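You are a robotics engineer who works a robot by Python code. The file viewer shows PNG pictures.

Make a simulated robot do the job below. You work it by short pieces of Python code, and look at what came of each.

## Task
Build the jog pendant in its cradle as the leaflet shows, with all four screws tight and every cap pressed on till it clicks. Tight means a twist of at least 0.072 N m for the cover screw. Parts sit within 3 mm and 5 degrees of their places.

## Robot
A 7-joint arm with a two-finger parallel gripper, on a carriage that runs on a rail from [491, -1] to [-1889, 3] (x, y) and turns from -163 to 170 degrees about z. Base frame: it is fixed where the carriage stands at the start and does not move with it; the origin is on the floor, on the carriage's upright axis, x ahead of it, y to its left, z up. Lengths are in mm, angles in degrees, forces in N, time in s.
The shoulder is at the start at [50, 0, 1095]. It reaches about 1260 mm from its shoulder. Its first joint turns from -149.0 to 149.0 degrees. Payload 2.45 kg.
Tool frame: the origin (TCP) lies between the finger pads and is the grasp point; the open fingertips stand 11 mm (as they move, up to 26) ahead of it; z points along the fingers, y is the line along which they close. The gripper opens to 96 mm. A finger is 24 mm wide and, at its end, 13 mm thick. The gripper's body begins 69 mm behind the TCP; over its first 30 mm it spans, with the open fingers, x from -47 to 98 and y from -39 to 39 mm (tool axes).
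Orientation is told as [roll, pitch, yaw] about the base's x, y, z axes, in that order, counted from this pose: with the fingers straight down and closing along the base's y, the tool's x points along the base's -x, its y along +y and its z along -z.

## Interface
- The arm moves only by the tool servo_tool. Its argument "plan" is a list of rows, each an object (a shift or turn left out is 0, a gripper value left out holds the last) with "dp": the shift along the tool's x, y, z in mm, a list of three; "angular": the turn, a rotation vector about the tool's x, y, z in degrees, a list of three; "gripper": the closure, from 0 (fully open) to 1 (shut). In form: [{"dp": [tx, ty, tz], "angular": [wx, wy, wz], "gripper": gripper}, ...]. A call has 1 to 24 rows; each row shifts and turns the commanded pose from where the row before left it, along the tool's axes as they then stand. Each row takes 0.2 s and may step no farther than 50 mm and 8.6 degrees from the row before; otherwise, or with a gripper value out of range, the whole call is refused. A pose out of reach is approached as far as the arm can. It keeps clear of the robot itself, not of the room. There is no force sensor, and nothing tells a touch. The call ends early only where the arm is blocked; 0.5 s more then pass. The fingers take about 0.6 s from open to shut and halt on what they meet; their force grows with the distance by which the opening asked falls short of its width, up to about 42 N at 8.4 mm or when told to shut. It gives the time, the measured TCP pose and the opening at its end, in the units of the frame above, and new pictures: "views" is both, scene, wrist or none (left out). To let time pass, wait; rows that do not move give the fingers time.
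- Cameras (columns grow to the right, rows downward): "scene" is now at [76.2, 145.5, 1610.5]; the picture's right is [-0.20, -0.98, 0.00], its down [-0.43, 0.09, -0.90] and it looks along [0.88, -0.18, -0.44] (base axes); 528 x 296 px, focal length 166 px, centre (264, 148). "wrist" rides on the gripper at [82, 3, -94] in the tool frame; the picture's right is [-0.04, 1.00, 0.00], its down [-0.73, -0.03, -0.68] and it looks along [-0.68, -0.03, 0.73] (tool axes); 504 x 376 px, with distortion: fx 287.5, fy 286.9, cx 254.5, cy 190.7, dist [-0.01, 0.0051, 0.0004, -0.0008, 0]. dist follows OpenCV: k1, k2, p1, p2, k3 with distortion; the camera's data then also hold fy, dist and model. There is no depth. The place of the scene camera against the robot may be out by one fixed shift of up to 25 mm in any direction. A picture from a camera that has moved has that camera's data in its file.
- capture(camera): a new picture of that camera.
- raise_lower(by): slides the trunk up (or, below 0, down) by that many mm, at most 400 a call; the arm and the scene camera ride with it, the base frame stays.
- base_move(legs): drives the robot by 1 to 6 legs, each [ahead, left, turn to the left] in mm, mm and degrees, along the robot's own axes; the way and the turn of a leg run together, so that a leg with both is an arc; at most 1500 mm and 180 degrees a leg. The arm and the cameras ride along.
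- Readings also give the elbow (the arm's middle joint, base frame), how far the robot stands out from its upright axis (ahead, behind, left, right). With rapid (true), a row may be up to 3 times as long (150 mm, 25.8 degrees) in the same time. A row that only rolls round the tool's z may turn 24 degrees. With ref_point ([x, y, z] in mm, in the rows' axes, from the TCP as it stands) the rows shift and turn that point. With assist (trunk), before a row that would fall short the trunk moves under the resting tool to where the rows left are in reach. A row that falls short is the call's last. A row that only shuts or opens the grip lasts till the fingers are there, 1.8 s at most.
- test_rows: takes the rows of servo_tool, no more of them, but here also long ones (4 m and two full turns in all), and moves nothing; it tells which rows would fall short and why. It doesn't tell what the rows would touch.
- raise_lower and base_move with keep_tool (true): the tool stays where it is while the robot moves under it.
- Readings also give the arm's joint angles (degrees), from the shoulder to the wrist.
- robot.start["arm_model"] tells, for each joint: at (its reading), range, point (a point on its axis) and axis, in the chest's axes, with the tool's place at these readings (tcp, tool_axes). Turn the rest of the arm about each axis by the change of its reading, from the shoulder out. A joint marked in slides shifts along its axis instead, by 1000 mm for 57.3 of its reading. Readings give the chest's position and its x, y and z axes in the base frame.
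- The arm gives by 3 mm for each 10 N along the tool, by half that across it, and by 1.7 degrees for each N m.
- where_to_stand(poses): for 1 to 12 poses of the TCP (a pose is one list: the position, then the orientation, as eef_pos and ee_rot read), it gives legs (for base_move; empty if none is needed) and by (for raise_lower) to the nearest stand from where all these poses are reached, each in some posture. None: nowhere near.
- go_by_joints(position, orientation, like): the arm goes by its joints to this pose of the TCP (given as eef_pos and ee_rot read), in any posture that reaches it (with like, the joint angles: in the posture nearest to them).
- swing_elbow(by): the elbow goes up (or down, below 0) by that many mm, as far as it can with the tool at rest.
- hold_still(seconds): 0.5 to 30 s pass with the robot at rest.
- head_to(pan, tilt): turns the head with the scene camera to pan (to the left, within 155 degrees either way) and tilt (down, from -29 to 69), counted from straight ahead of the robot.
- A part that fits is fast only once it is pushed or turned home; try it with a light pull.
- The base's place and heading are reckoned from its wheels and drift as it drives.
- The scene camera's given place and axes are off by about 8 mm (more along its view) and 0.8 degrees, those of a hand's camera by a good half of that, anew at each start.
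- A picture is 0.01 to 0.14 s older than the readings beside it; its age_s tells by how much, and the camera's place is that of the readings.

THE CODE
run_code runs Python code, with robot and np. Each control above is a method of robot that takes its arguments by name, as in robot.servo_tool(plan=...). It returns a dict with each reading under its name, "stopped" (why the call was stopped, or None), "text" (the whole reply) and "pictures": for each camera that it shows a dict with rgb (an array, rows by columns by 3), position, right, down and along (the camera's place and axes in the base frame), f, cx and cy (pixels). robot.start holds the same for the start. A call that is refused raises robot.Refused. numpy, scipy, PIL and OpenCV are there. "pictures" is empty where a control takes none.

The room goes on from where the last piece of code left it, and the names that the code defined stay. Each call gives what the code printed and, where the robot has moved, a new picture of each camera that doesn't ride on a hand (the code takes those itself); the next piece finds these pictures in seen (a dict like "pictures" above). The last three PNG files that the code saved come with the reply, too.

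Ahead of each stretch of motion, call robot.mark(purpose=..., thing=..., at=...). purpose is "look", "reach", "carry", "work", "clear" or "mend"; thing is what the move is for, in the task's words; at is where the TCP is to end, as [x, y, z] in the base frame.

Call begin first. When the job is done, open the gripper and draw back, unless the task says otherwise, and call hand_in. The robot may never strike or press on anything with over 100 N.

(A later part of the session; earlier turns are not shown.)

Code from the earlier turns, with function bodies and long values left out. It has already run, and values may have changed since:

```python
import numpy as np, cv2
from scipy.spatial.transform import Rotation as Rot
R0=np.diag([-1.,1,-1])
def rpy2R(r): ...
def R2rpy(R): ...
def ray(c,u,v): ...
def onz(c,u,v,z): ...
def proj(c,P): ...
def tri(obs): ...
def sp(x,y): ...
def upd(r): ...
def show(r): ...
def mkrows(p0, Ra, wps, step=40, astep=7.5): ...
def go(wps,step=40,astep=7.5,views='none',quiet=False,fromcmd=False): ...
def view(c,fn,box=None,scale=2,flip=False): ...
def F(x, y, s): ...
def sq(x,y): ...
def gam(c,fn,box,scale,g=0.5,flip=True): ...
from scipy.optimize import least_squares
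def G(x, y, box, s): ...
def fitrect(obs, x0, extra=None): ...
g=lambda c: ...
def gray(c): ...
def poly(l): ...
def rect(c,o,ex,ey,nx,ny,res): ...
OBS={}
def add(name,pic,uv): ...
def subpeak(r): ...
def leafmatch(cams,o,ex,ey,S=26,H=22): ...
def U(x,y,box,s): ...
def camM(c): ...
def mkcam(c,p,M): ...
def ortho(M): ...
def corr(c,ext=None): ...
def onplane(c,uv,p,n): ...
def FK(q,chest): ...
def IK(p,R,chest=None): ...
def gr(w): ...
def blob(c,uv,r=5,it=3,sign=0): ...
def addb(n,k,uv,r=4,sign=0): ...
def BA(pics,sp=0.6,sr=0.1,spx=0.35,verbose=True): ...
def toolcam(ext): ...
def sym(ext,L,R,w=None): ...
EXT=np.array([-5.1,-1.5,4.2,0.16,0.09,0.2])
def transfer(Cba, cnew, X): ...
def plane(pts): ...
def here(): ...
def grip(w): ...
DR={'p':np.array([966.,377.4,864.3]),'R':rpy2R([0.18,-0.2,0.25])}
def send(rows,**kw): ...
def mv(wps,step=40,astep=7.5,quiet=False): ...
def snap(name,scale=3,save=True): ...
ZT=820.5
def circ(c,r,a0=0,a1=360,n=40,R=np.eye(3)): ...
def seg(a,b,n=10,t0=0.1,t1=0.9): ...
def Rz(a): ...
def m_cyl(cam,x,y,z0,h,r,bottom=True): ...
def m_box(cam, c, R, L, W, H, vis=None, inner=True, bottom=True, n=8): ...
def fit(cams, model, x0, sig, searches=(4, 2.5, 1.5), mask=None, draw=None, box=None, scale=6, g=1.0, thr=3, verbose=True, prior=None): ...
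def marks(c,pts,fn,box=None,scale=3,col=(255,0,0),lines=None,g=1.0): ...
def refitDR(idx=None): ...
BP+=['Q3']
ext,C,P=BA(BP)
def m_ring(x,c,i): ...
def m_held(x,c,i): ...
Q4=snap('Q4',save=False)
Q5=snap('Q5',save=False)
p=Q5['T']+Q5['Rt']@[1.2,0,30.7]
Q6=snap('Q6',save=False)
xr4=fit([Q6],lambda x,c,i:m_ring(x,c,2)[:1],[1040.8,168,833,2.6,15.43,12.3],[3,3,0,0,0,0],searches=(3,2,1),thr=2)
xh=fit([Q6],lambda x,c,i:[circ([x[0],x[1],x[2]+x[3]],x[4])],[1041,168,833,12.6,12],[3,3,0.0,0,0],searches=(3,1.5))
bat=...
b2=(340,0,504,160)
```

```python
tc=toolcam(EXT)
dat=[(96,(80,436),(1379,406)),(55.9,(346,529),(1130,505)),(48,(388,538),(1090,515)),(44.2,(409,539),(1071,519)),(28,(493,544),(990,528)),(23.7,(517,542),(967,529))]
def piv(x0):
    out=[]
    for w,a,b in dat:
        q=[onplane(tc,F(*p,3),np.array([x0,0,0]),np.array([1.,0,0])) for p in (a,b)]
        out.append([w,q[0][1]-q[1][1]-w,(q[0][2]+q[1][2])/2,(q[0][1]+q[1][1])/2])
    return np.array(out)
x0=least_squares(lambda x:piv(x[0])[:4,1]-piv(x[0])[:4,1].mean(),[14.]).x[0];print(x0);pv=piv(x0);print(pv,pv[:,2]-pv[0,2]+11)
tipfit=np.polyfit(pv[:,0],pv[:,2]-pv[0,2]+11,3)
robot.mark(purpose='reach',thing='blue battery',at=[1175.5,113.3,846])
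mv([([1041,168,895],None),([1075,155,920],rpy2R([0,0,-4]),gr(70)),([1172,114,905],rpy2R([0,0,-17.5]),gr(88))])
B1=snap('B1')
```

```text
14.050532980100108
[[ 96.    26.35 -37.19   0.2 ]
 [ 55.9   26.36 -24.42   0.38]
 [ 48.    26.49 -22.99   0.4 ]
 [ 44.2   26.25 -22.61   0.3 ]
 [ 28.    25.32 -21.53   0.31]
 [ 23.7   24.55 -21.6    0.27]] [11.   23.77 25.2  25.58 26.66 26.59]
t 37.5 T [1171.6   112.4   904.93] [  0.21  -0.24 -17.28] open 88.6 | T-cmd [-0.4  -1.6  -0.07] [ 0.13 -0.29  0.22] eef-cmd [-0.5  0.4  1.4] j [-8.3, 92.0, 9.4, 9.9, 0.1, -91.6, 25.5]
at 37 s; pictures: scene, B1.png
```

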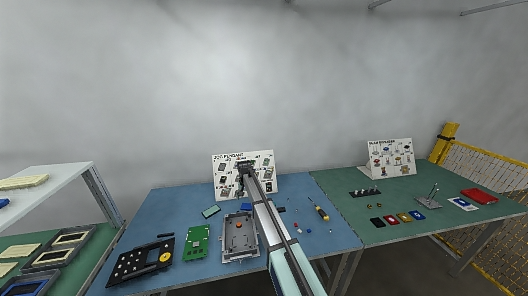

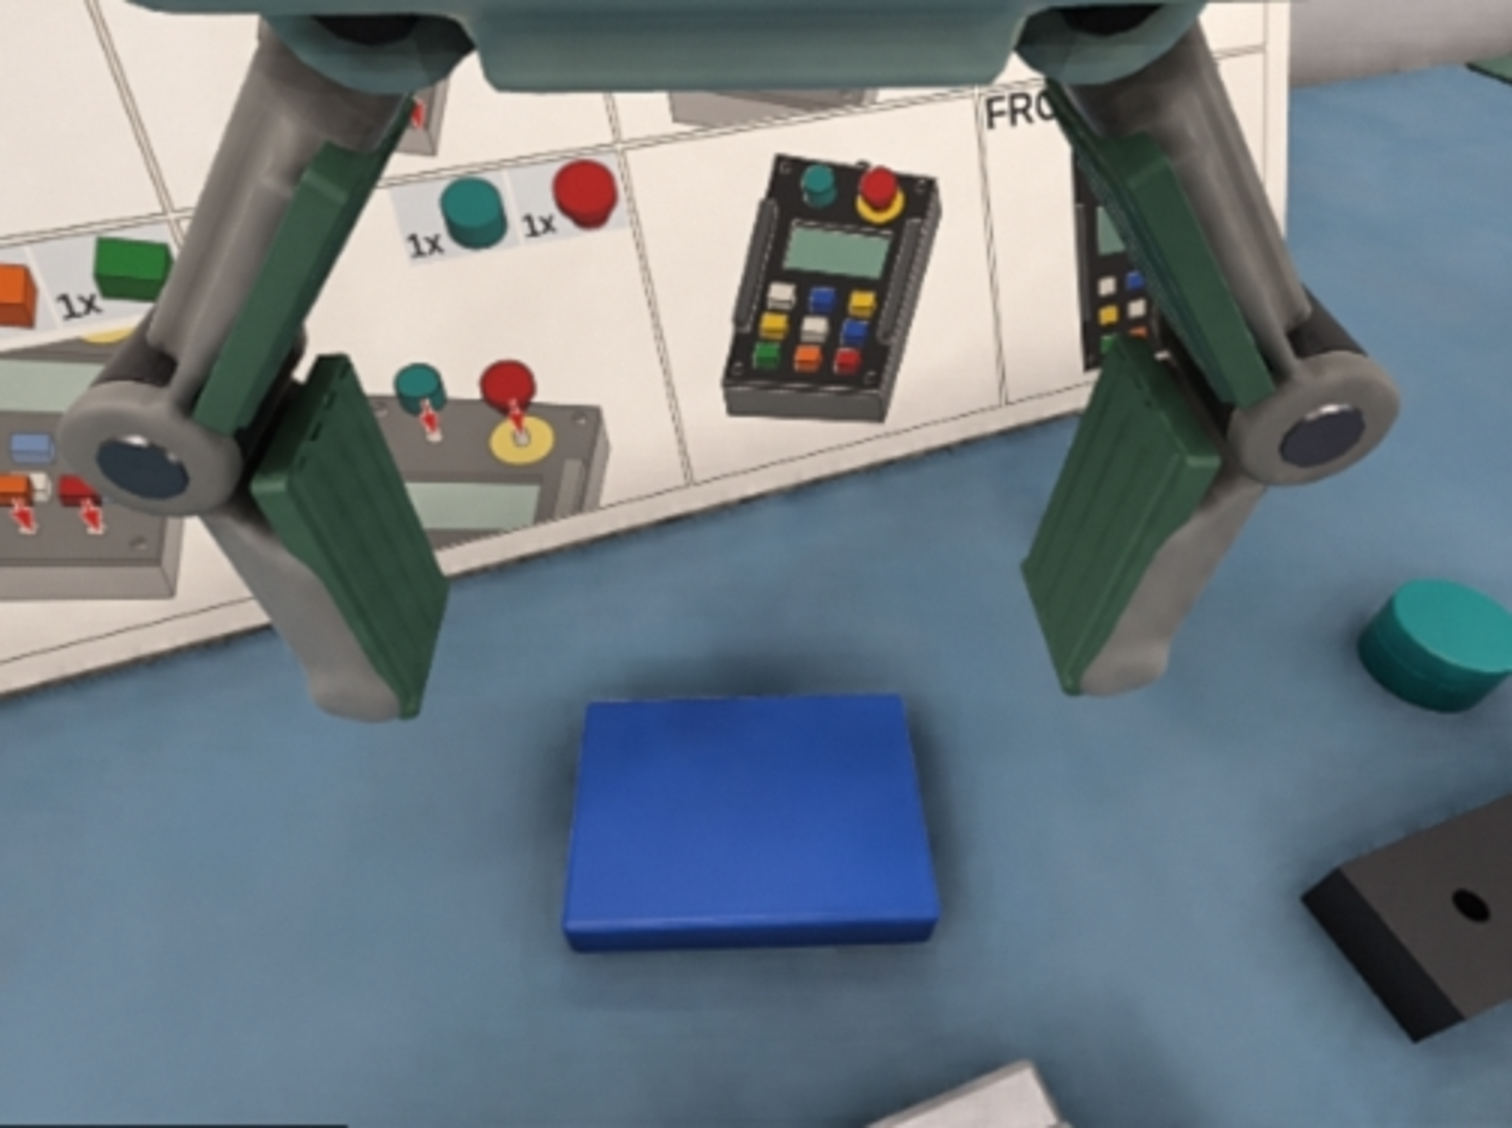

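```python
def tip(w): return float(np.polyval(tipfit,w))
print([round(tip(w),1) for w in (96,88,80,70,60,48,30,20)])
xb=fit([B1],lambda x,c,i:m_box(c,x[:3],Rz(x[3]),*x[4:7]),[1175.5,113.3,ZT,-17.8,47.5,70,12],[5,5,0,5,3,3,3],draw='a.png')
Rb=rpy2R([0,0,xb[3]])
zz=ZT+4.5+tip(xb[5])
mv([([xb[0],xb[1],zz+18],Rb,gr(86)),([xb[0],xb[1],zz],Rb,None,9)])
B2=snap('B2',scale=2)
xb2=fit([B2],lambda x,c,i:m_box(c,x[:3],Rz(x[3]),*x[4:7]),xb,[5,5,1,5,0,0,0])
print(B2['Rt'].T@(xb2[:3]-B2['T']))
```

```text
[11.0, 14.3, 17.2, 20.4, 22.9, 25.1, 26.6, 26.4]
fit [1173.9   110.62  820.5   -17.97   48.79   69.27   12.26] sd [0.14 0.08 0.   0.19 0.21 0.19 0.32] n 40 med|e| 0.11
t 38.9 T [1174.29  110.22  846.02] [  0.13  -0.36 -17.79] open 86.5 | T-cmd [ 0.39 -0.4   0.43] [ 0.02 -0.38  0.18] eef-cmd [ 1.7   0.28 -0.68] j [-8.0, 87.6, 9.5, 9.9, 0.0, -87.3, 25.8]
fit [1174.78  112.21  821.57  -17.87   48.79   69.27   12.26] sd [0.09 0.06 0.13 0.16 0.   0.   0.  ] n 40 med|e| 0.26
[ 0.3   1.99 24.45]
at 39 s; pictures: scene, a.png, B2.png
```

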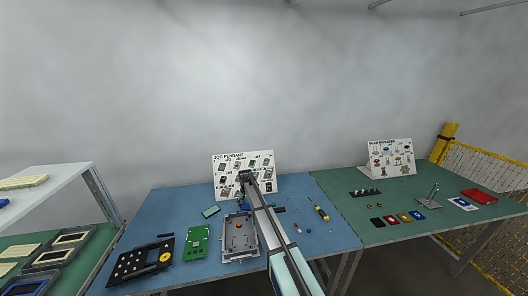

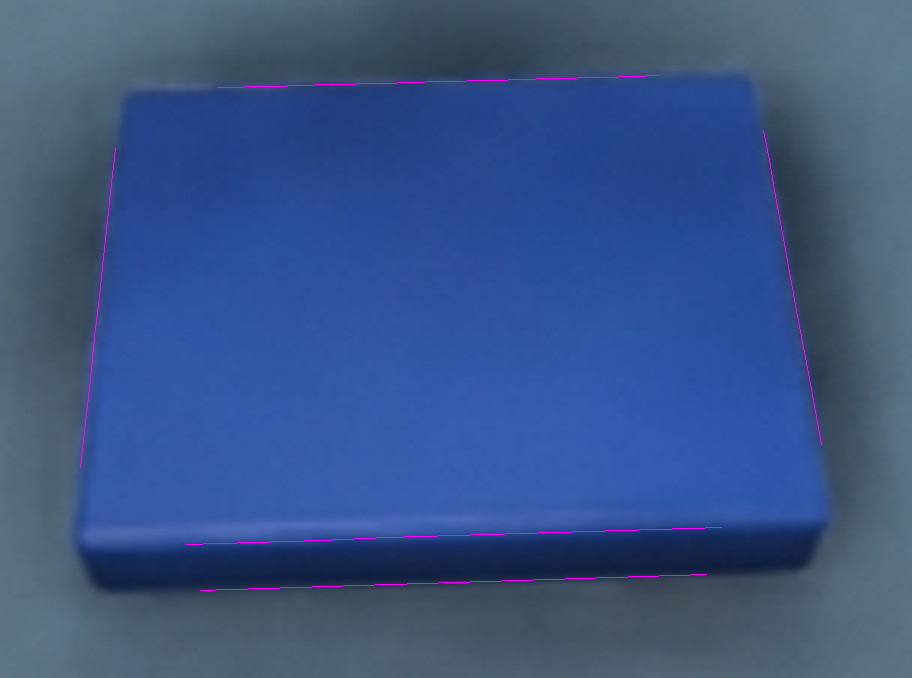

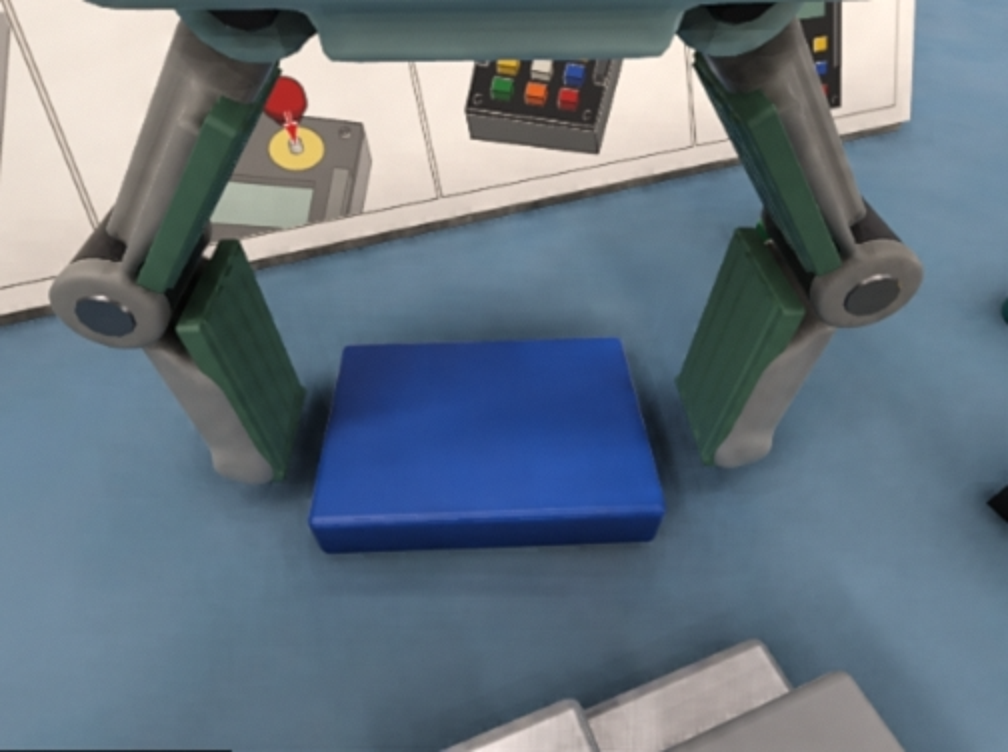

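```python
grip(0)
robot.mark(purpose='carry',thing='blue battery',at=[951,169,858])
p=DR['p']
mv([(p+[0,0,22],None,None,15),(p+[-12,3,68],rpy2R([0,0,-14])),([975,163,914],R0),([950.5,169,900],R0),([950.5,169,886],R0,None,10)])
B3=snap('B3')
```

```text
opening 70.0 
t 42.8 T [951.96 168.71 884.4 ] [ 0.2  -0.15  0.33] open 70.0 | T-cmd [ 1.46 -0.29 -1.6 ] [ 0.2  -0.15  0.33] eef-cmd [-0.8 -0.8 -1.4] j [-16.6, 90.6, 3.6, 4.0, 0.1, -90.4, 16.3]
at 43 s; pictures: scene, B3.png
```

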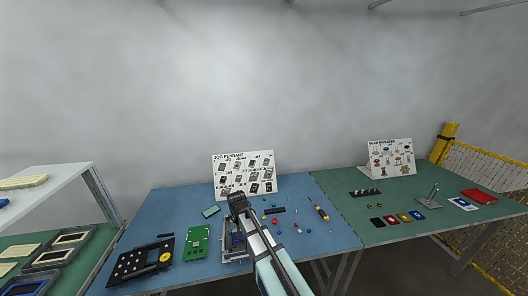

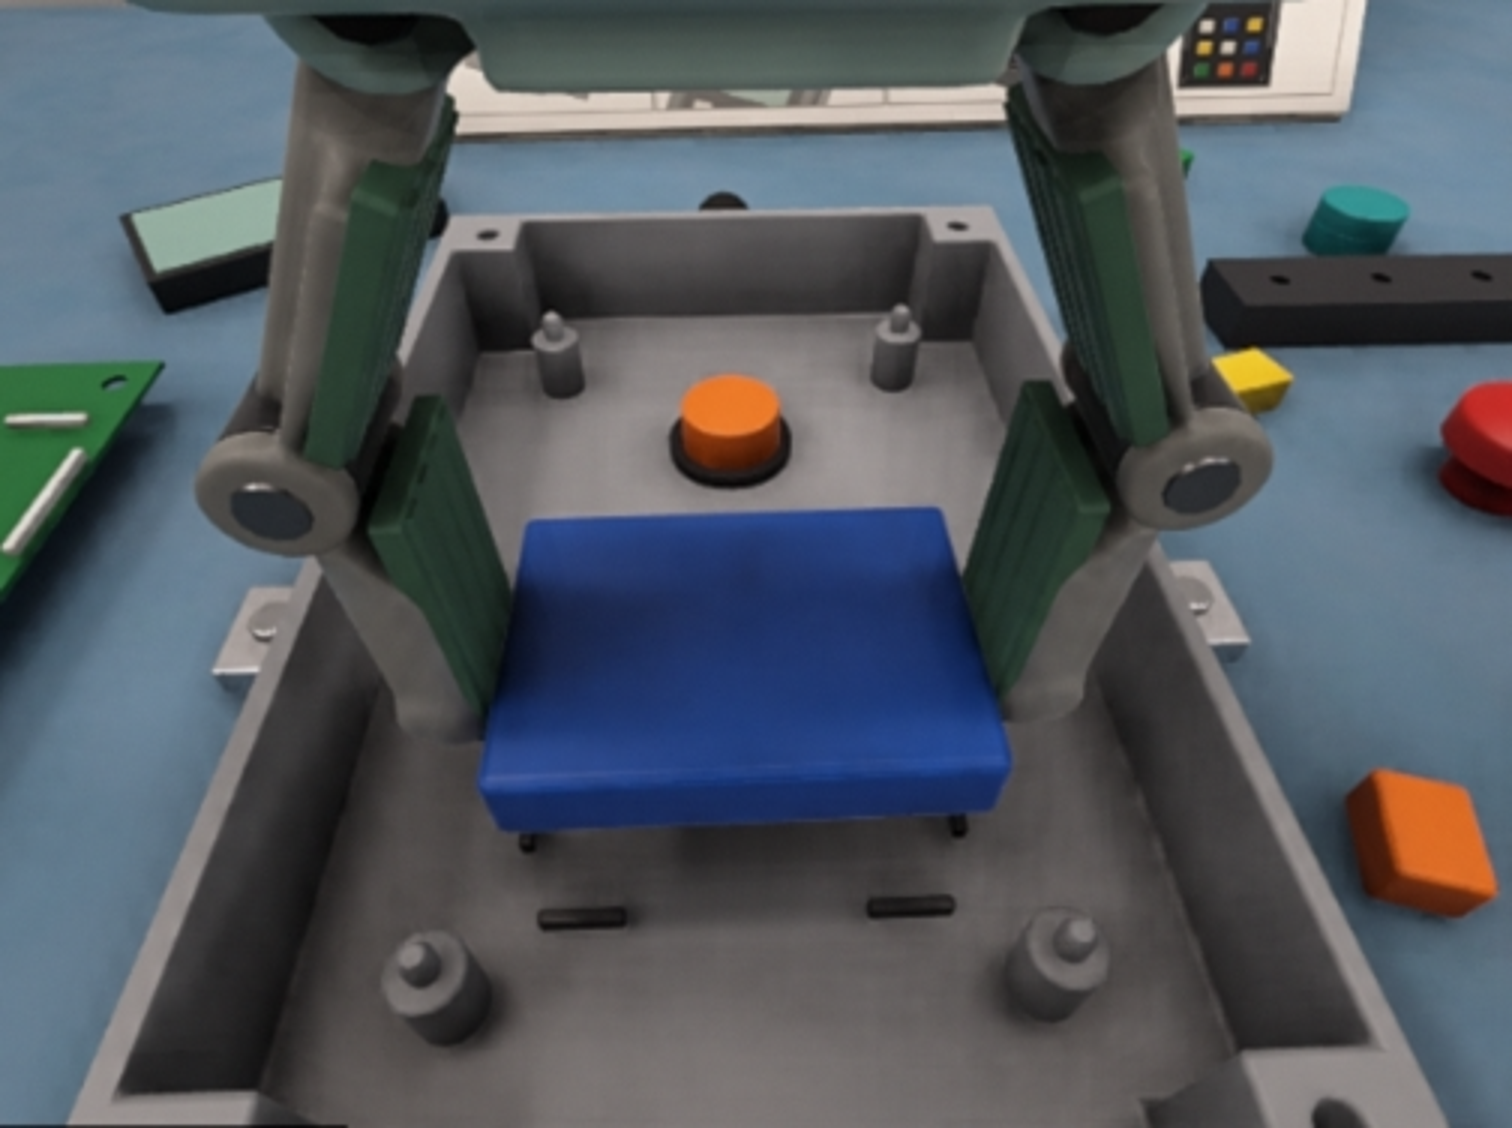

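```python
k='B3'
addb('hFL',k,F(488,234,3),6,-1);addb('hFR',k,F(958,226,3),6,-1);add('cFR',k,F(991,206,3));addb('hold1',k,F(1279,279,3),6,-1)
add('lfcR',k,F(1348,113,3));add('boltL',k,F(266,621,3));add('bolt',k,F(1194,593,3));add('dispNL',k,F(151,281,3))
add('teal',k,F(1363,207,3))
del OBS['teal']['B3']
addb('hold2',k,F(1381,277,3),6,-1);addb('hold2','w1',F(454,477,2),4,-1);addb('hold3',k,F(1481,275,3),6,-1);addb('hold3','w1',F(496,476,2),4,-1)
b1=(0,0,260,160);b2=(340,0,504,160)
add('sFL',k,F(553,336,3));add('sFL','V1',G(367,544,b1,6));add('sFL','w1',G(287,358,b2,7));add('sFL','Q3',F(508,604,3))
add('sFR',k,F(897,329,3));add('sFR','V1',G(1008,517,b1,6));add('sFR','w1',G(760,342,b2,7));add('sFR','Q3',F(982,591,3))
BP+=['B3']
ext,C,P=BA(BP)
print({k:P[k] for k in('hFL','hFR','ring','hold1','hold2','hold3','sFL','sFR','bolt','boltL')})
c=C['B3']
zs=(P['sFL'][2]+P['sFR'][2])/2
print('near standoffs',onz(c,*F(428,978,3),zs),onz(c,*F(1066,954,3),zs))
print('ribs',np.array([onz(c,*F(*a,3),834.5) for a in [(538,918),(627,916),(867,907),(955,905),(527,843),(958,826)]]))
print('far ribs',np.array([onz(C['w1'],*G(*a,b2,7),834.5) for a in [(152,897),(243,895),(472,884),(562,882),(97,978),(553,960)]]))
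print('top',np.array([onz(c,*F(*a,3),864) for a in [(118,1092),(256,1090),(1238,1051),(1371,1046),(1337,1116),(457,253),(983,243),(524,221),(921,213)]]))
p=transfer(B3,c,B3['T']+B3['Rt']@[0.3,0,24.8])
xh=fit([c],lambda x,c,i:m_box(c,x[:3],Rz(x[3])@Rot.from_euler('xy',x[7:9],degrees=True).as_matrix(),*x[4:7]),[*p,0,49.2,70,12.3,0,0],[5,5,2,5,1,0,0.5,0.3,0.3],draw='a.png')
```

```text
ext [-4.19  0.2   3.75  0.14  0.02  0.22] sd [0.54 0.59 1.87 0.07 0.07 0.07] rms px 0.2633807095518652 epochs [ 2.06  0.82  0.01 -0.28 -0.4   0.03]
V2c dev [-0.61  0.67 -0.    0.04 -0.02  0.02] eef-cam [-0.34  0.34  1.61] n 18
P1 dev [-0.59 -0.32  0.03  0.08  0.03  0.02] eef-cam [ 1.12 -1.11  0.98] n 25
P2 dev [ 0.66  0.37 -0.24 -0.01 -0.04  0.02] eef-cam [ 2.94 -0.11  0.09] n 16
P4 dev [ 0.42 -0.31  0.22  0.01 -0.11 -0.09] eef-cam [ 0.03 -0.13  0.47] n 8
Q3 dev [ 0.29 -0.2   0.21 -0.01  0.03  0.1 ] eef-cam [-0.44  0.16  0.04] n 11
B3 dev [-0.24 -0.28  0.46 -0.07 -0.07 -0.1 ] eef-cam [-2.18 -0.3   0.26] n 12
bad [('lfcR', 'w1', [-0.2, -0.9]), ('pcbh', 'V1', [-1.0, 0.9]), ('dispNL', 'V1', [0.6, -1.0]), ('hFL', 'B3', [0.4, 3.0]), ('hFR', 'B3', [0.1, 3.7]), ('sFL', 'B3', [-0.0, -1.4]), ('sFR', 'B3', [-0.3, -1.2])]
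{'hFL': array([1092.69,  232.68,  863.9 ]), 'hFR': array([1092.12,  106.95,  864.3 ]), 'ring': array([1039.34,  169.81,  835.09]), 'hold1': array([1109.1 ,   -1.96,  836.68]), 'hold2': array([1109.2 ,  -33.93,  836.53]), 'hold3': array([1109.05,  -65.8 ,  836.56]), 'sFL': array([1067.29,  214.89,  847.65]), 'sFR': array([1066.9 ,  125.04,  847.92]), 'bolt': array([989.24,  70.95, 831.26]), 'boltL': array([990.06, 269.38, 830.69])}
near standoffs [911.71 214.33 847.79] [911.45 126.34 847.79]
ribs [[924.24 203.26 834.5 ]
 [924.02 189.21 834.5 ]
 [923.96 151.08 834.5 ]
 [923.71 137.   834.5 ]
 [936.77 206.64 834.5 ]
 [936.97 133.78 834.5 ]]
far ribs [[976.65 203.88 834.5 ]
 [976.35 188.86 834.5 ]
 [976.53 151.31 834.5 ]
 [976.25 136.35 834.5 ]
 [964.91 206.95 834.5 ]
 [964.59 133.74 834.5 ]]
top [[ 896.    240.51  864.  ]
 [ 895.63  225.39  864.  ]
 [ 895.23  115.93  864.  ]
 [ 895.12  100.67  864.  ]
 [ 888.65  107.93  864.  ]
 [1083.32  238.72  864.  ]
 [1083.12  102.18  864.  ]
 [1100.39  223.87  864.  ]
 [1100.71  115.36  864.  ]]
fit [951.95 169.98 859.23   0.18  50.08  70.    12.    -0.01   0.04] sd [0.14 0.05 0.3  0.21 0.23 0.   0.26 0.26 0.27] n 40 med|e| 0.2
at 43 s; pictures: a.png
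```

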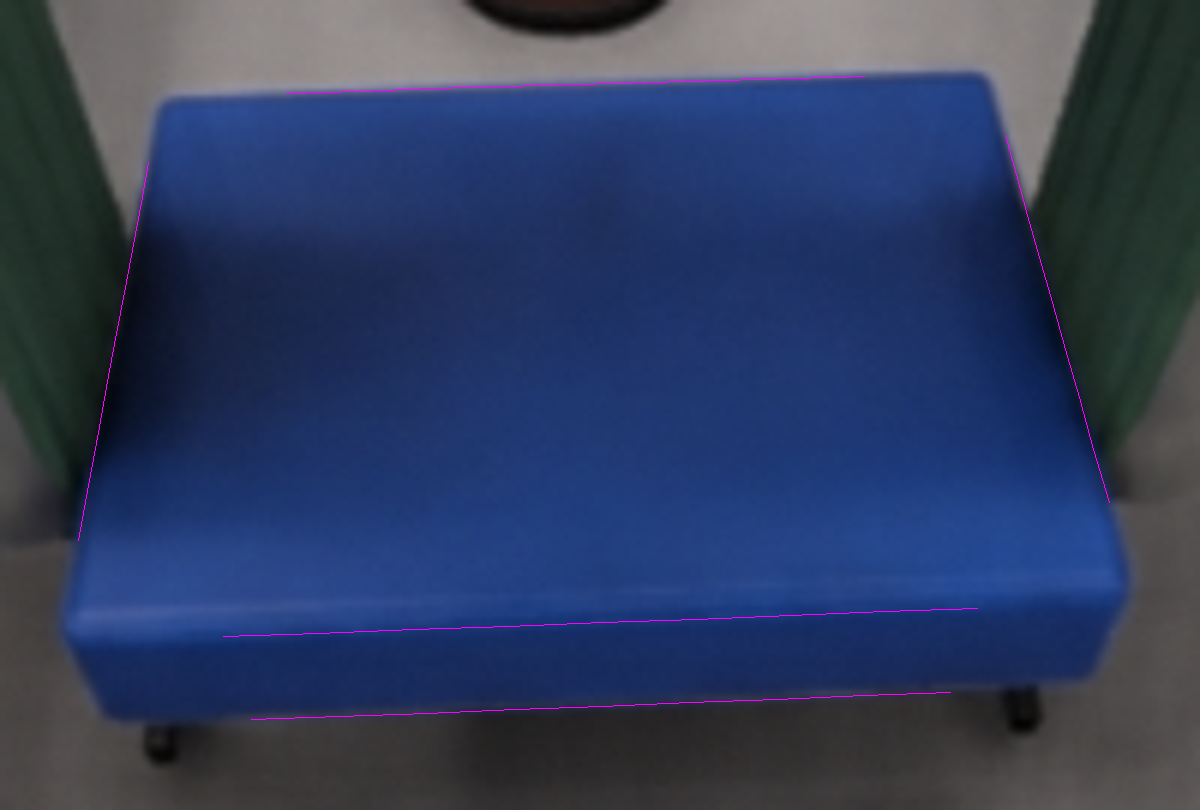

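```python
add('hFL','B3',F(488,234,3));add('hFR','B3',F(958,226,3))
ext,C,P=BA(BP,verbose=False)
HY=-0.25
mv([(DR['p']+[-1.7,0.2,-21.5],rpy2R([0,0,-0.3]),None,11)])
B4=snap('B4',save=False)
def m_ribs(x,c,i):
    R=Rz(x[3]);o=np.array(x[:3]);L=[]
    for s in (1,-1):
        L+=[seg(o+R@[-27.3,s*19.5,0],o+R@[-27.3,s*33,0],6),seg(o+R@[-25.3,s*19.5,2.6],o+R@[-25.3,s*33,2.6],6)]
        L+=[seg(o+R@[-27.1,s*18.9,1.3],o+R@[-25.3,s*18.9,1.3],2),seg(o+R@[-27.1,s*33.3,1.3],o+R@[-25.3,s*33.3,1.3],2)]
    return L
xr3=fit([C['B3']],m_ribs,[950.2,170.2,833,-0.25],[3,3,0,0.3],searches=(2,1.5,1),thr=2)
xr=fit([B4],m_ribs,[950.2,169,833,-0.25],[3,3,0,0.3],searches=(3,1.5,1),thr=2,draw='b.png')
p=B4['T']+B4['Rt']@[0.3,0,25.6]
xh=fit([B4],lambda x,c,i:m_box(c,x[:3],Rz(x[3]),*x[4:7]),[*p,0,50,70,12],[5,5,0,5,0,0,0])
print(xr[:4]-xh[:4])
marks(B4,[],'a.png',(130,30,380,220),6,g=0.6)
```

```text
t 43.9 T [949.68 168.5  862.56] [ 0.1  -0.25 -0.25] open 70.0 | T-cmd [ 0.88 -0.7  -1.94] [ 0.1  -0.25  0.05] eef-cmd [0.3 0.7 0.1] j [-16.7, 88.6, 3.5, 3.9, 0.1, -88.3, 16.9]
fit [950.11 170.08 833.    -0.17] sd [0.05 0.09 0.   0.1 ] n 32 med|e| 0.31
fit [949.62 168.04 833.    -0.07] sd [0.04 0.1  0.   0.09] n 31 med|e| 0.25
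fit [950.13 168.65 836.96  -0.21  50.    70.    12.  ] sd [0.05 0.07 0.   0.16 0.   0.   0.  ] n 40 med|e| 0.35
[-0.51 -0.61 -3.96  0.14]
at 44 s; pictures: scene, b.png, a.png
```

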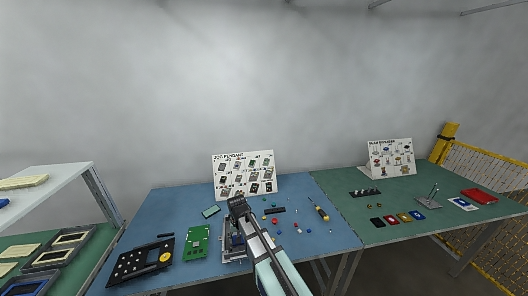

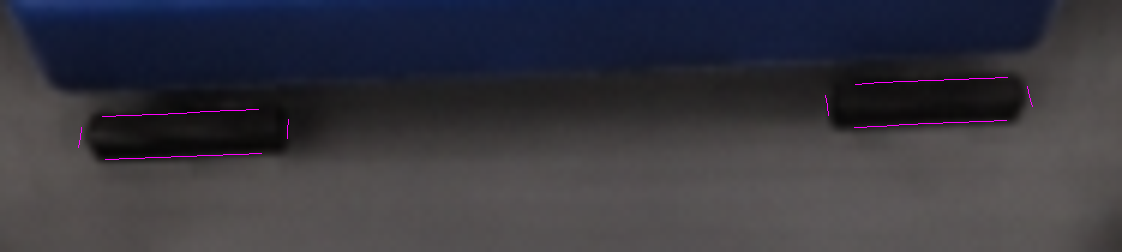

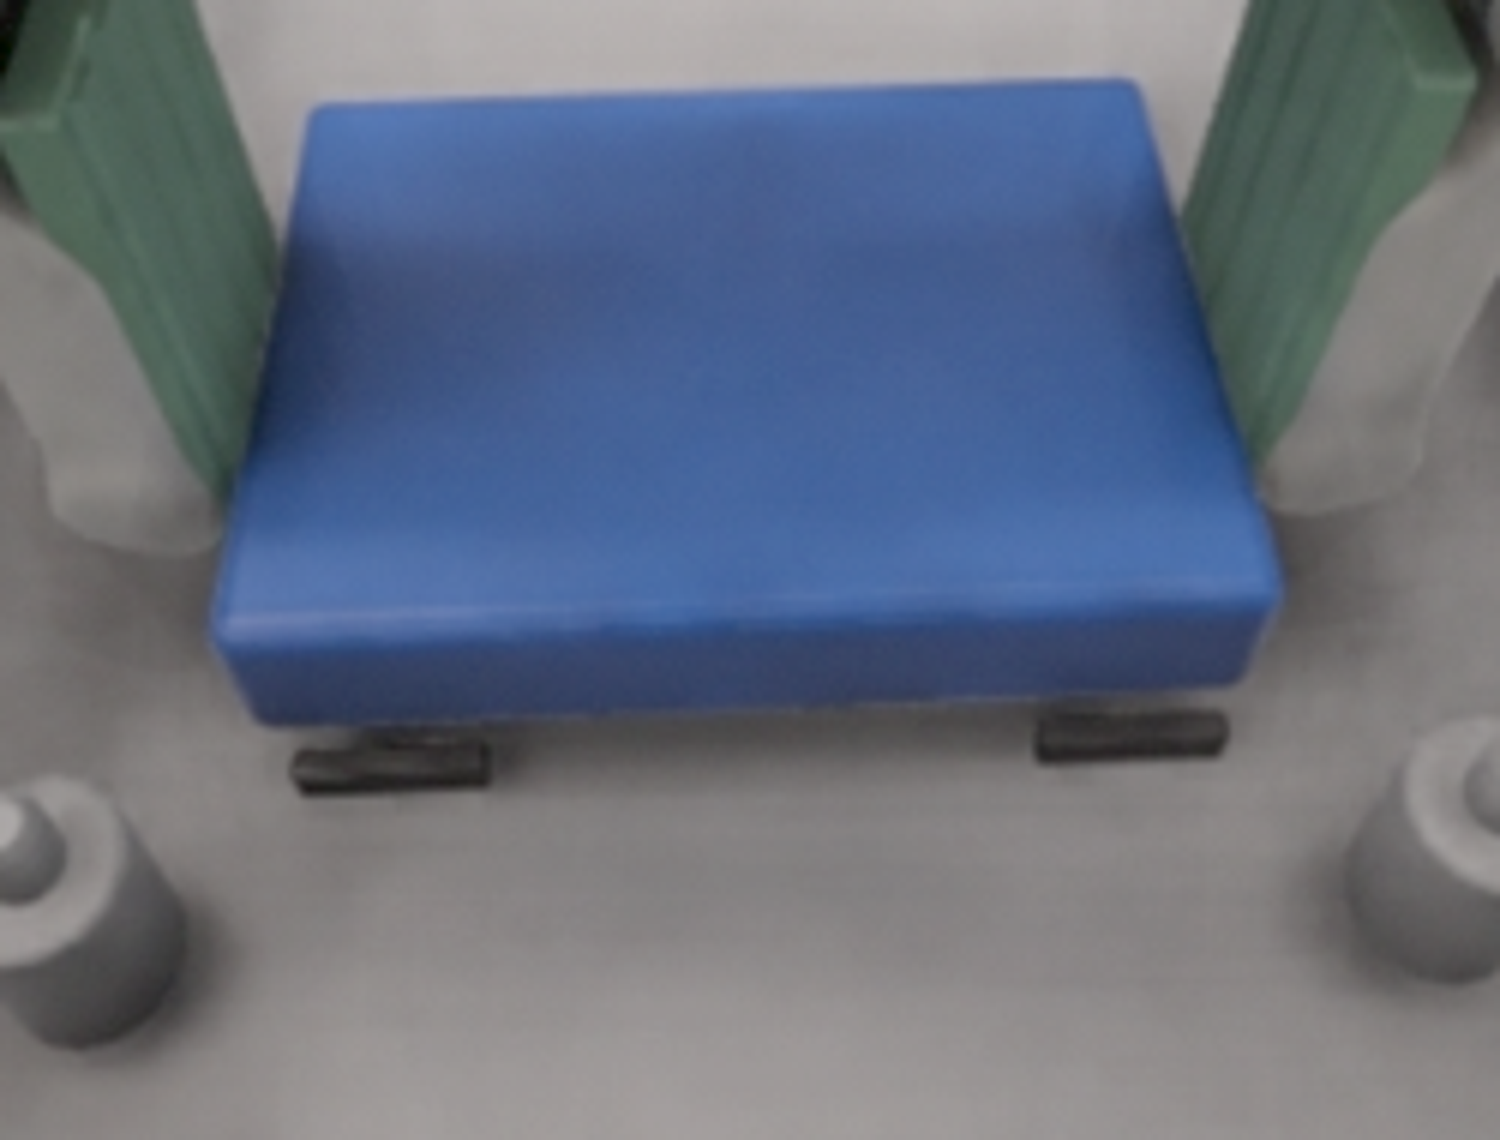

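```python
mv([(DR['p']+[-0.3,-0.6,-4.8],None,None,2.5)])
B5=snap('B5',save=False)
xr=fit([B5],m_ribs,[950,168.5,833,-0.25],[3,3,0,0.3],searches=(3,1.5,1),thr=2)
p=B5['T']+B5['Rt']@[0.3,0,25.6]
xh=fit([B5],lambda x,c,i:m_box(c,x[:3],Rz(x[3]),*x[4:7],bottom=False),[*p,0,50,70,12],[5,5,0,5,0,0,0])
print(xr[:4]-xh[:4])
marks(B5,[],'a.png',(130,30,380,220),5,g=0.6)
```

```text
t 44.5 T [949.34 168.71 861.88] [ 0.33 -0.34 -0.15] open 70.0 | T-cmd [0.84 0.11 2.18] [ 0.33 -0.35  0.15] eef-cmd [0.5 1.  1.7] j [-16.6, 88.3, 3.5, 4.0, 0.2, -88.0, 16.9]
fit [949.63 168.06 833.    -0.1 ] sd [0.04 0.1  0.   0.09] n 31 med|e| 0.22
fit [949.83 169.01 836.28  -0.19  50.    70.    12.  ] sd [0.07 0.07 0.   0.21 0.   0.   0.  ] n 32 med|e| 0.35
[-0.2  -0.95 -3.28  0.09]
at 45 s; pictures: scene, a.png
```

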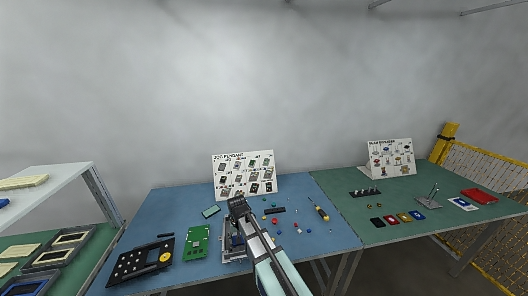

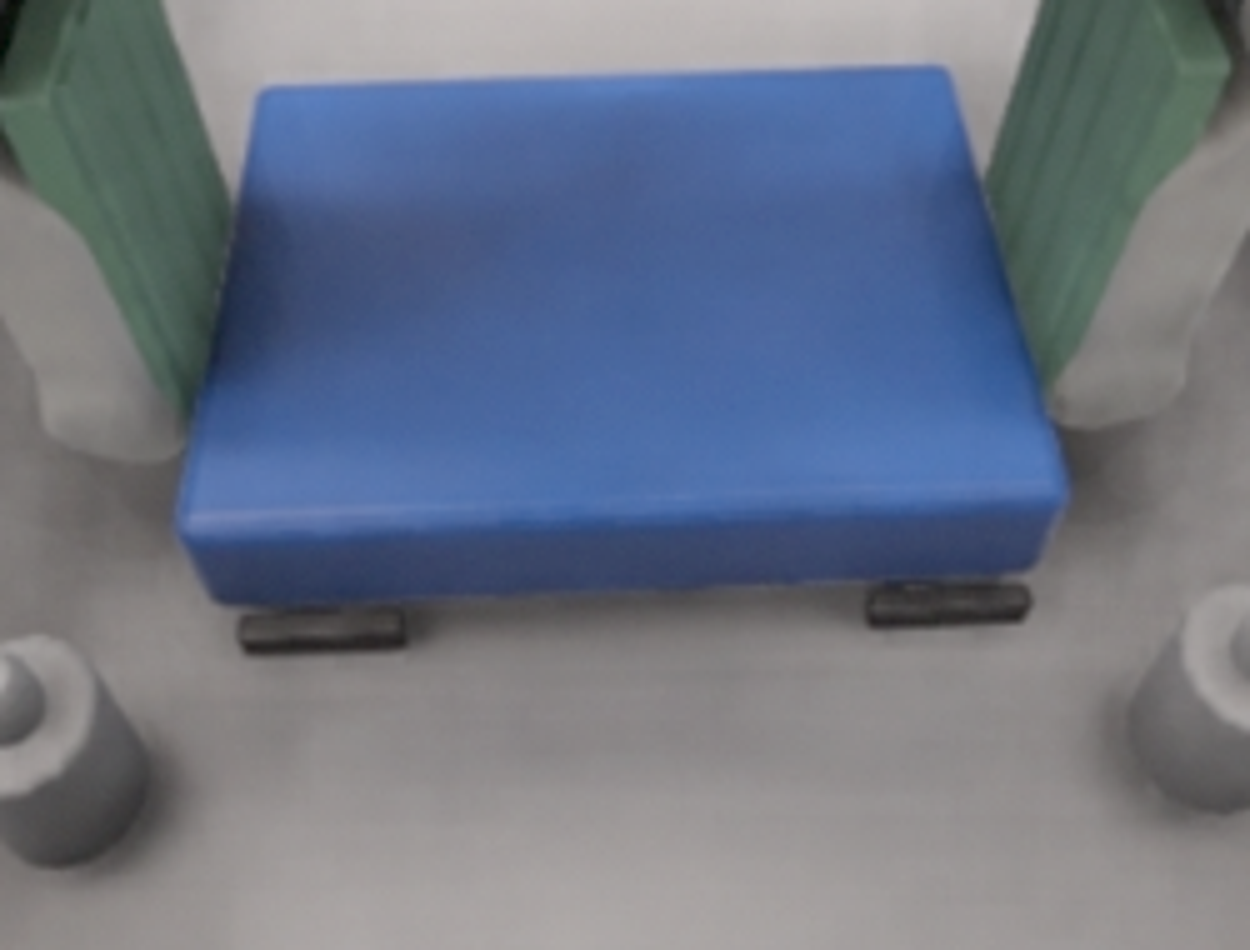

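```python
p=DR['p'].copy()
mv([(p+[0,-0.6,2.0],None),(p+[-0.1,-1.1,2.0],None),(p+[-0.1,-1.1,0],None,None,1)])
B6=snap('B6',save=False)
xr=fit([B6],m_ribs,[950,168.5,833,-0.25],[3,3,0,0.3],searches=(3,1.5,1),thr=2)
p=B6['T']+B6['Rt']@[0.3,0,25.6]
xh=fit([B6],lambda x,c,i:m_box(c,x[:3],Rz(x[3]),*x[4:7],bottom=False),[*p,0,50,70,12],[5,5,0,5,0,0,0])
print(xr[:4]-xh[:4])
marks(B6,[],'a.png',(130,30,380,220),5,g=0.6)
```

```text
t 45.4 T [949.78 166.72 861.86] [ 0.31 -0.12 -0.26] open 70.0 | T-cmd [ 1.38 -0.78  2.16] [ 0.31 -0.13  0.04] eef-cmd [ 0.9 -1.4  1.3] j [-16.5, 88.3, 3.5, 4.0, 0.3, -88.1, 16.7]
fit [950.28 167.26 833.    -0.  ] sd [0.05 0.11 0.   0.09] n 28 med|e| 0.18
fit [950.22 166.85 836.26  -0.79  50.    70.    12.  ] sd [0.07 0.06 0.   0.21 0.   0.   0.  ] n 32 med|e| 0.38
[ 0.06  0.4  -3.26  0.78]
at 45 s; pictures: scene, a.png
```

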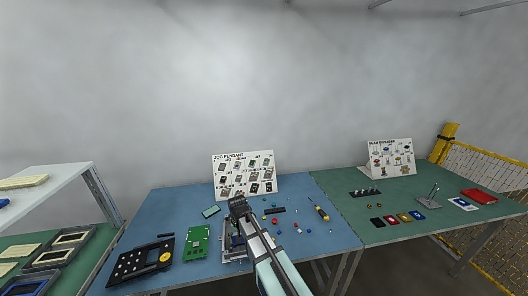

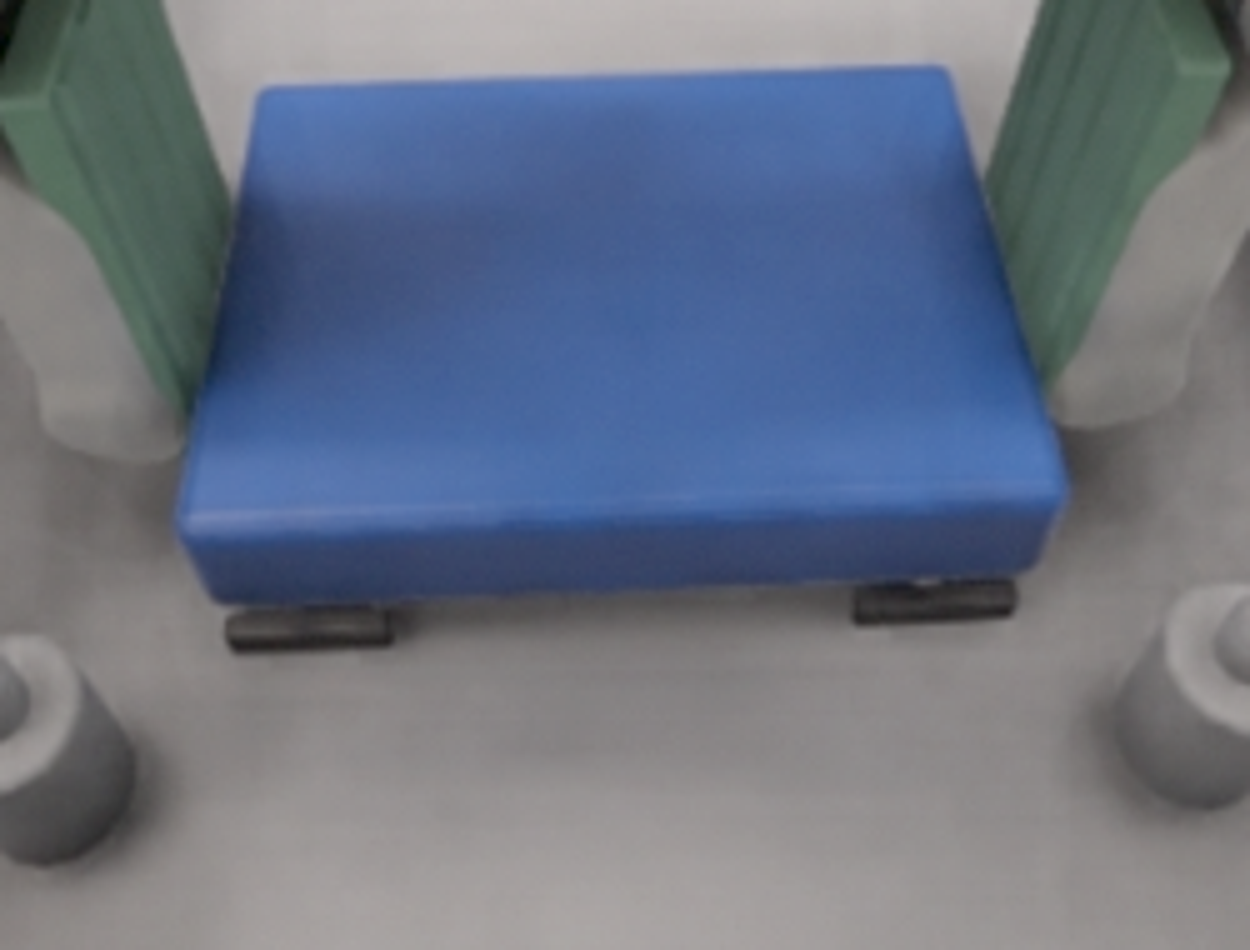

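```python
def fmask(w,extra=None,dil=2):
    tc=toolcam(EXT);m=np.zeros((376,504),np.uint8);t=tip(max(w,15));zp=t-48.2
    def hull(P): cv2.fillConvexPoly(m,cv2.convexHull(np.round(proj(tc,np.array(P,float))).astype(np.int32)),255)
    for s in (1,-1):
        hull([[x,s*(w/2+y),z] for x in(-13,13) for y,z in[(-0.5,t+0.5),(14.5,t+0.5),(19,zp+8),(-0.5,zp-1),(8,zp-2)]])
        hull([[x,s*(w/2+13.2+9.5*np.cos(a)),zp+9.5*np.sin(a)] for x in(-14.5,14.5) for a in np.linspace(0,6.28,12)])
        hull([[x,s*(yy+dy),zz] for x in(-14,14) for yy,zz in[(w/2+13.2,zp),(33,-72)] for dy in(-11,10)])
    m[343:,120:400]=255;m[343:,80:440]=255;m[368:]=255;m[:2]=255
    if extra is not None:
        for P in extra: hull(P)
    return cv2.dilate(m,np.ones((2*dil+1,2*dil+1)))
HC=np.array([989.9,169.9,833.])
HN=['L','W','zt','wall','bx','by','hx','hy','hr','sx','sy','zs','rs']
HD=np.array([226,149,31,4,94,54.5,102,63,2.5,78,44.5,15,6.])
def m_house(d,campos,floor=True,stand=True):
    L,W,zt,wall,bx,by,hx,hy,hr,sx,sy,zs,rs=d;o=[]
    for s in(1,-1):
        o+=[seg([-L/2,s*W/2,zt],[L/2,s*W/2,zt],24,0.03,0.97),seg([s*L/2,-W/2,zt],[s*L/2,W/2,zt],16,0.03,0.97)]
        o+=[seg([-bx,s*(W/2-wall),zt],[bx,s*(W/2-wall),zt],20,0.04,0.96),seg([s*(L/2-wall),-by,zt],[s*(L/2-wall),by,zt],12)]
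        for t in(1,-1):
            o+=[seg([s*bx,t*by,zt],[s*bx,t*(W/2-wall),zt],4,0.2,0.8),seg([s*bx,t*by,zt],[s*(L/2-wall),t*by,zt],4,0.2,0.8),circ([s*hx,t*hy,zt],hr,n=10)]
            if stand:
                a=np.degrees(np.arctan2(campos[1]-t*sy,campos[0]-s*sx))
                o+=[circ([s*sx,t*sy,zs],rs,a-110,a+110,10),circ([s*sx,t*sy,0],rs,a-70,a+70,8)]
    if floor: o+=[seg([L/2-wall,-by,0],[L/2-wall,by,0],10,0.15,0.85)]
    return o
def rig(q,Ls,c0=HC,yaw=HY):
    R=Rot.from_rotvec(q[3:6],degrees=True).as_matrix()@Rz(yaw); return [l@R.T+c0+q[:3] for l in Ls]
def boxpts(c,L,W,H): return [[c[0]+a*L/2,c[1]+b*W/2,c[2]-h*H] for a in(1,-1) for b in(1,-1) for h in(0,1)]
hb=[boxpts([0.3,0,25.6],51,71,13)]
cams=[C['V1'],C['Q3'],Q4,C['B3'],B4,B6]
ms=[fmask(96),fmask(24,[boxpts([1,0,31],25,25,14)]),fmask(24,[boxpts([1,0,31],25,25,14)]),fmask(70,hb),fmask(70,hb),fmask(70,hb)]
x0=np.r_[HD,np.zeros(6*len(cams))];sg=np.r_[[1]*13,np.tile([1,1,0.8,0.12,0.12,0.15],len(cams))]
xH=fit(cams,lambda x,c,i:rig(x[13+6*i:19+6*i],m_house(x[:13],c['position']-HC)),x0,sg,searches=(3,2,1.5,1),mask=ms,verbose=False,thr=4)
print(dict(zip(HN,xH[:13].round(2))));print(xH[13:].reshape(-1,6))
def overlay(c,Ls,fn,m=None,scale=3,box=None,g=1.0):
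    d=dict(c)
    if m is not None: d['rgb']=c['rgb'].copy();d['rgb'][m>0]//=2
    marks(d,[],fn,box,scale,lines=[proj(c,l) for l in Ls],g=g)
overlay(B6,rig(xH[-6:],m_house(xH[:13],B6['position']-HC)),'a.png',ms[-1])
```

```text
{'L': np.float64(228.09), 'W': np.float64(148.88), 'zt': np.float64(30.86), 'wall': np.float64(3.84), 'bx': np.float64(94.4), 'by': np.float64(54.73), 'hx': np.float64(102.12), 'hy': np.float64(62.58), 'hr': np.float64(2.82), 'sx': np.float64(77.34), 'sy': np.float64(44.76), 'zs': np.float64(14.97), 'rs': np.float64(5.91)}
[[-0.03  0.86  1.5  -0.06  0.02 -0.03]
 [ 0.13  0.4   0.55 -0.   -0.07  0.  ]
 [ 0.17 -0.87  0.44 -0.02 -0.05 -0.2 ]
 [ 0.13  0.14 -0.15 -0.09 -0.12  0.01]
 [ 0.02 -1.75 -0.93 -0.15  0.16 -0.14]
 [ 0.68 -0.61 -0.79 -0.21 -0.55 -0.24]]
at 45 s; pictures: a.png
```

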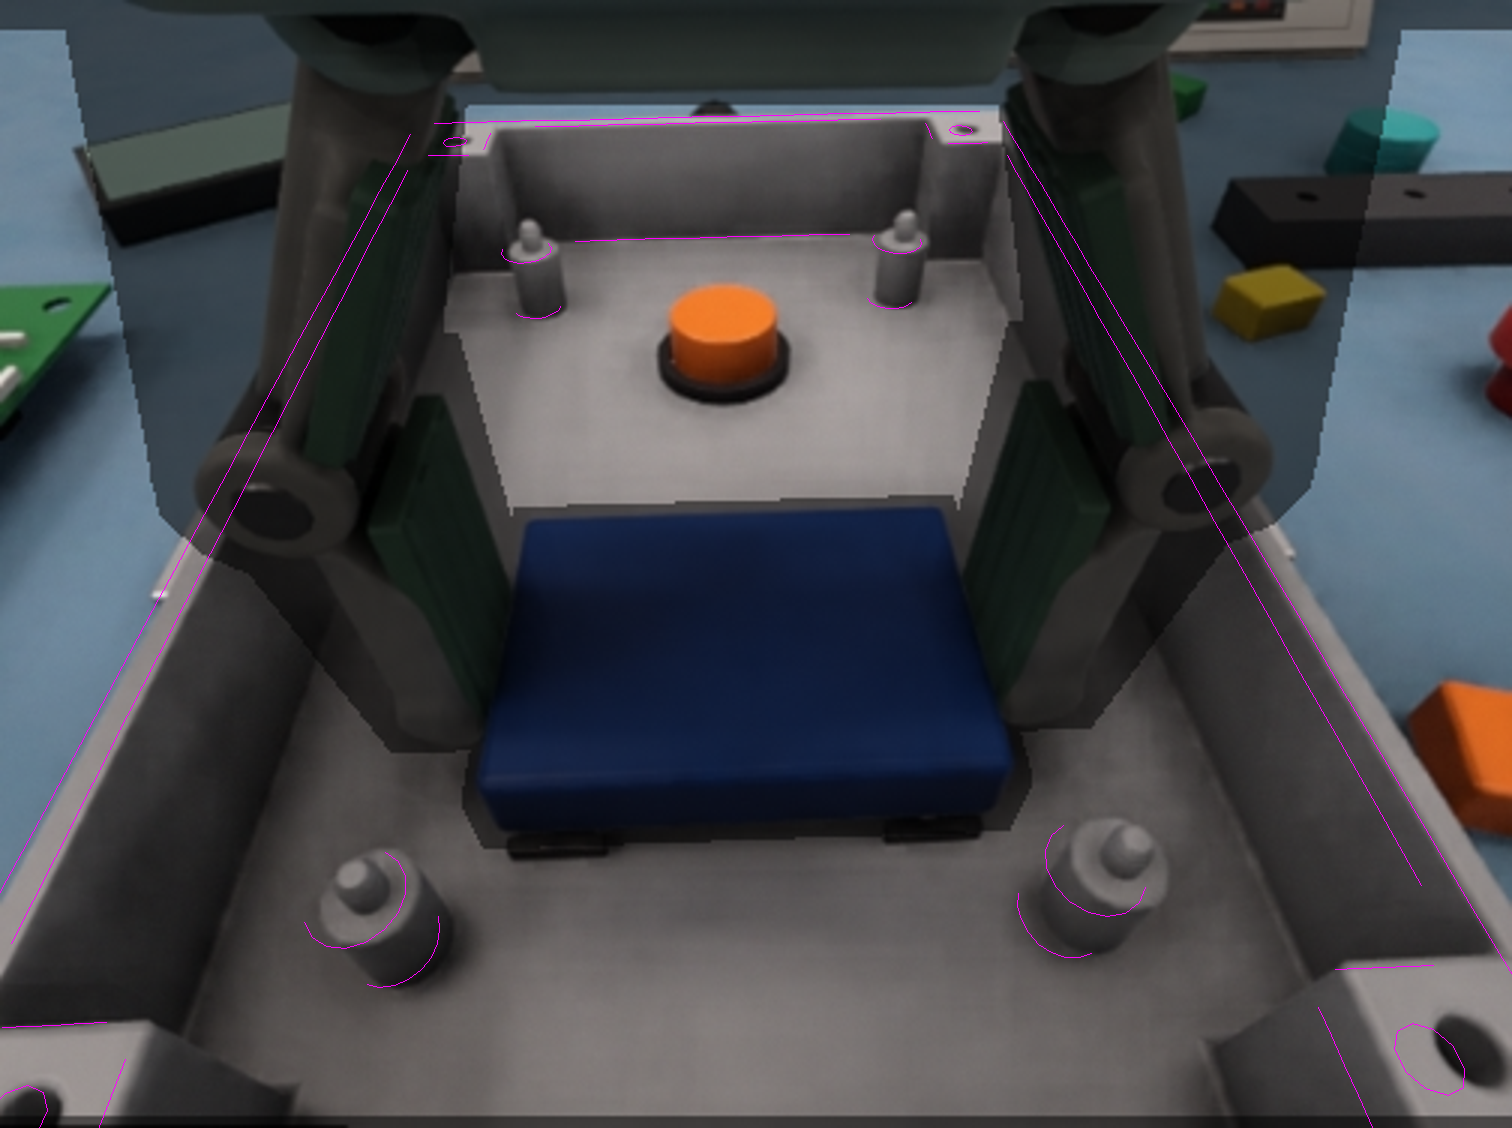

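```python
def fmask(w,extra=None,dil=2):
    tc=toolcam(EXT);m=np.zeros((376,504),np.uint8);t=tip(max(w,15));zp=t-48.2
    def hull(P): cv2.fillConvexPoly(m,cv2.convexHull(np.round(proj(tc,np.array(P,float))).astype(np.int32)),255)
    for s in (1,-1):
        hull([[x,s*(w/2+y),z] for x in(-12,12) for y,z in[(-0.3,t),(13.5,t),(17,zp+8),(-0.3,zp-1),(8,zp-2)]])
        hull([[x,s*(w/2+13.2+7.5*np.cos(a)),zp+7.5*np.sin(a)] for x in(-14,14) for a in np.linspace(0,6.28,12)])
        hull([[x,s*(yy+dy),zz] for x in(-13,13) for yy,zz in[(w/2+13.2,zp),(22,-70)] for dy in(-9,5)])
    m[343:,100:420]=255;m[368:]=255;m[:2]=255
    if extra is not None:
        for P in extra: hull(P)
    return cv2.dilate(m,np.ones((2*dil+1,2*dil+1)))
def coarse(c,Ls,mask,rng=4,stp=0.5,zr=(0,)):
    im=cv2.GaussianBlur(np.sqrt(c['rgb'].astype(np.float32)/255)*255,(0,0),1.0)
    gx=cv2.Sobel(im,-1,1,0)/8;gy=cv2.Sobel(im,-1,0,1)/8
    M=np.vstack([(l[1:]+l[:-1])/2 for l in Ls]);T=np.vstack([l[1:]-l[:-1] for l in Ls])
    m=proj(c,M);t=proj(c,M+T*0.01)-m;t/=np.linalg.norm(t,axis=1)[:,None]+1e-12
    ok=(m[:,0]>8)&(m[:,0]<495)&(m[:,1]>8)&(m[:,1]<367)
    if mask is not None: ok&=mask[np.clip(m[:,1].astype(int),0,375),np.clip(m[:,0].astype(int),0,503)]==0
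    M,t=M[ok],t[ok];best=(-1,)
    for dz in zr:
      for dx in np.arange(-rng,rng+.01,stp):
        for dy in np.arange(-rng,rng+.01,stp):
            m=proj(c,M+[dx,dy,dz]).astype(np.float32)[None]
            a=cv2.remap(gx,m[...,0],m[...,1],cv2.INTER_LINEAR)[0];b=cv2.remap(gy,m[...,0],m[...,1],cv2.INTER_LINEAR)[0]
            s=np.sqrt(np.linalg.norm(-a*t[:,1:2]+b*t[:,:1],axis=1)).sum()
            if s>best[0]: best=(s,dx,dy,dz)
    return np.array(best[1:])
ms=[fmask(96),fmask(24,[boxpts([1,0,31],25,25,14)]),fmask(24,[boxpts([1,0,31],25,25,14)]),fmask(70,hb),fmask(70,hb),fmask(70,hb)]
HD=np.array([227.5,149,31,4,94.3,54.6,102.1,62.7,2.8,77.5,44.6,15,6.])
q0=[np.r_[coarse(c,rig(np.zeros(6),m_house(HD,c['position']-HC)),m,zr=(-1,0,1)),0,0,0] for c,m in zip(cams,ms)];print(np.array(q0))
x0=np.r_[HD,np.ravel(q0)]
xH=fit(cams,lambda x,c,i:rig(x[13+6*i:19+6*i],m_house(x[:13],c['position']-HC)),x0,sg,searches=(2,1.5,1,1),mask=ms,verbose=False,thr=4)
print(dict(zip(HN,xH[:13].round(2).tolist())));print(xH[13:].reshape(-1,6))
overlay(B6,rig(xH[-6:],m_house(xH[:13],B6['position']-HC)),'a.png',ms[-1])
```

```text
[[ 0.   0.5  1.   0.   0.   0. ]
 [ 0.5  0.5  0.   0.   0.   0. ]
 [ 1.  -1.   0.   0.   0.   0. ]
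 [ 0.   0.   0.   0.   0.   0. ]
 [ 0.  -2.  -1.   0.   0.   0. ]
 [ 0.5 -2.5  0.   0.   0.   0. ]]
{'L': 228.19, 'W': 149.13, 'zt': 30.97, 'wall': 3.85, 'bx': 94.29, 'by': 54.68, 'hx': 102.07, 'hy': 62.55, 'hr': 2.85, 'sx': 77.3, 'sy': 44.71, 'zs': 15.14, 'rs': 5.88}
[[ 0.    0.83  1.3  -0.02  0.04 -0.02]
 [ 0.27  0.42  0.24 -0.08 -0.09  0.  ]
 [ 0.41 -0.82  0.16 -0.17 -0.04 -0.18]
 [ 0.1   0.13 -0.34 -0.07 -0.19  0.03]
 [ 0.06 -2.05 -1.43 -0.05 -0.08  0.06]
 [ 0.12 -2.62  0.13 -0.04 -0.07  0.09]]
at 45 s; pictures: a.png
```

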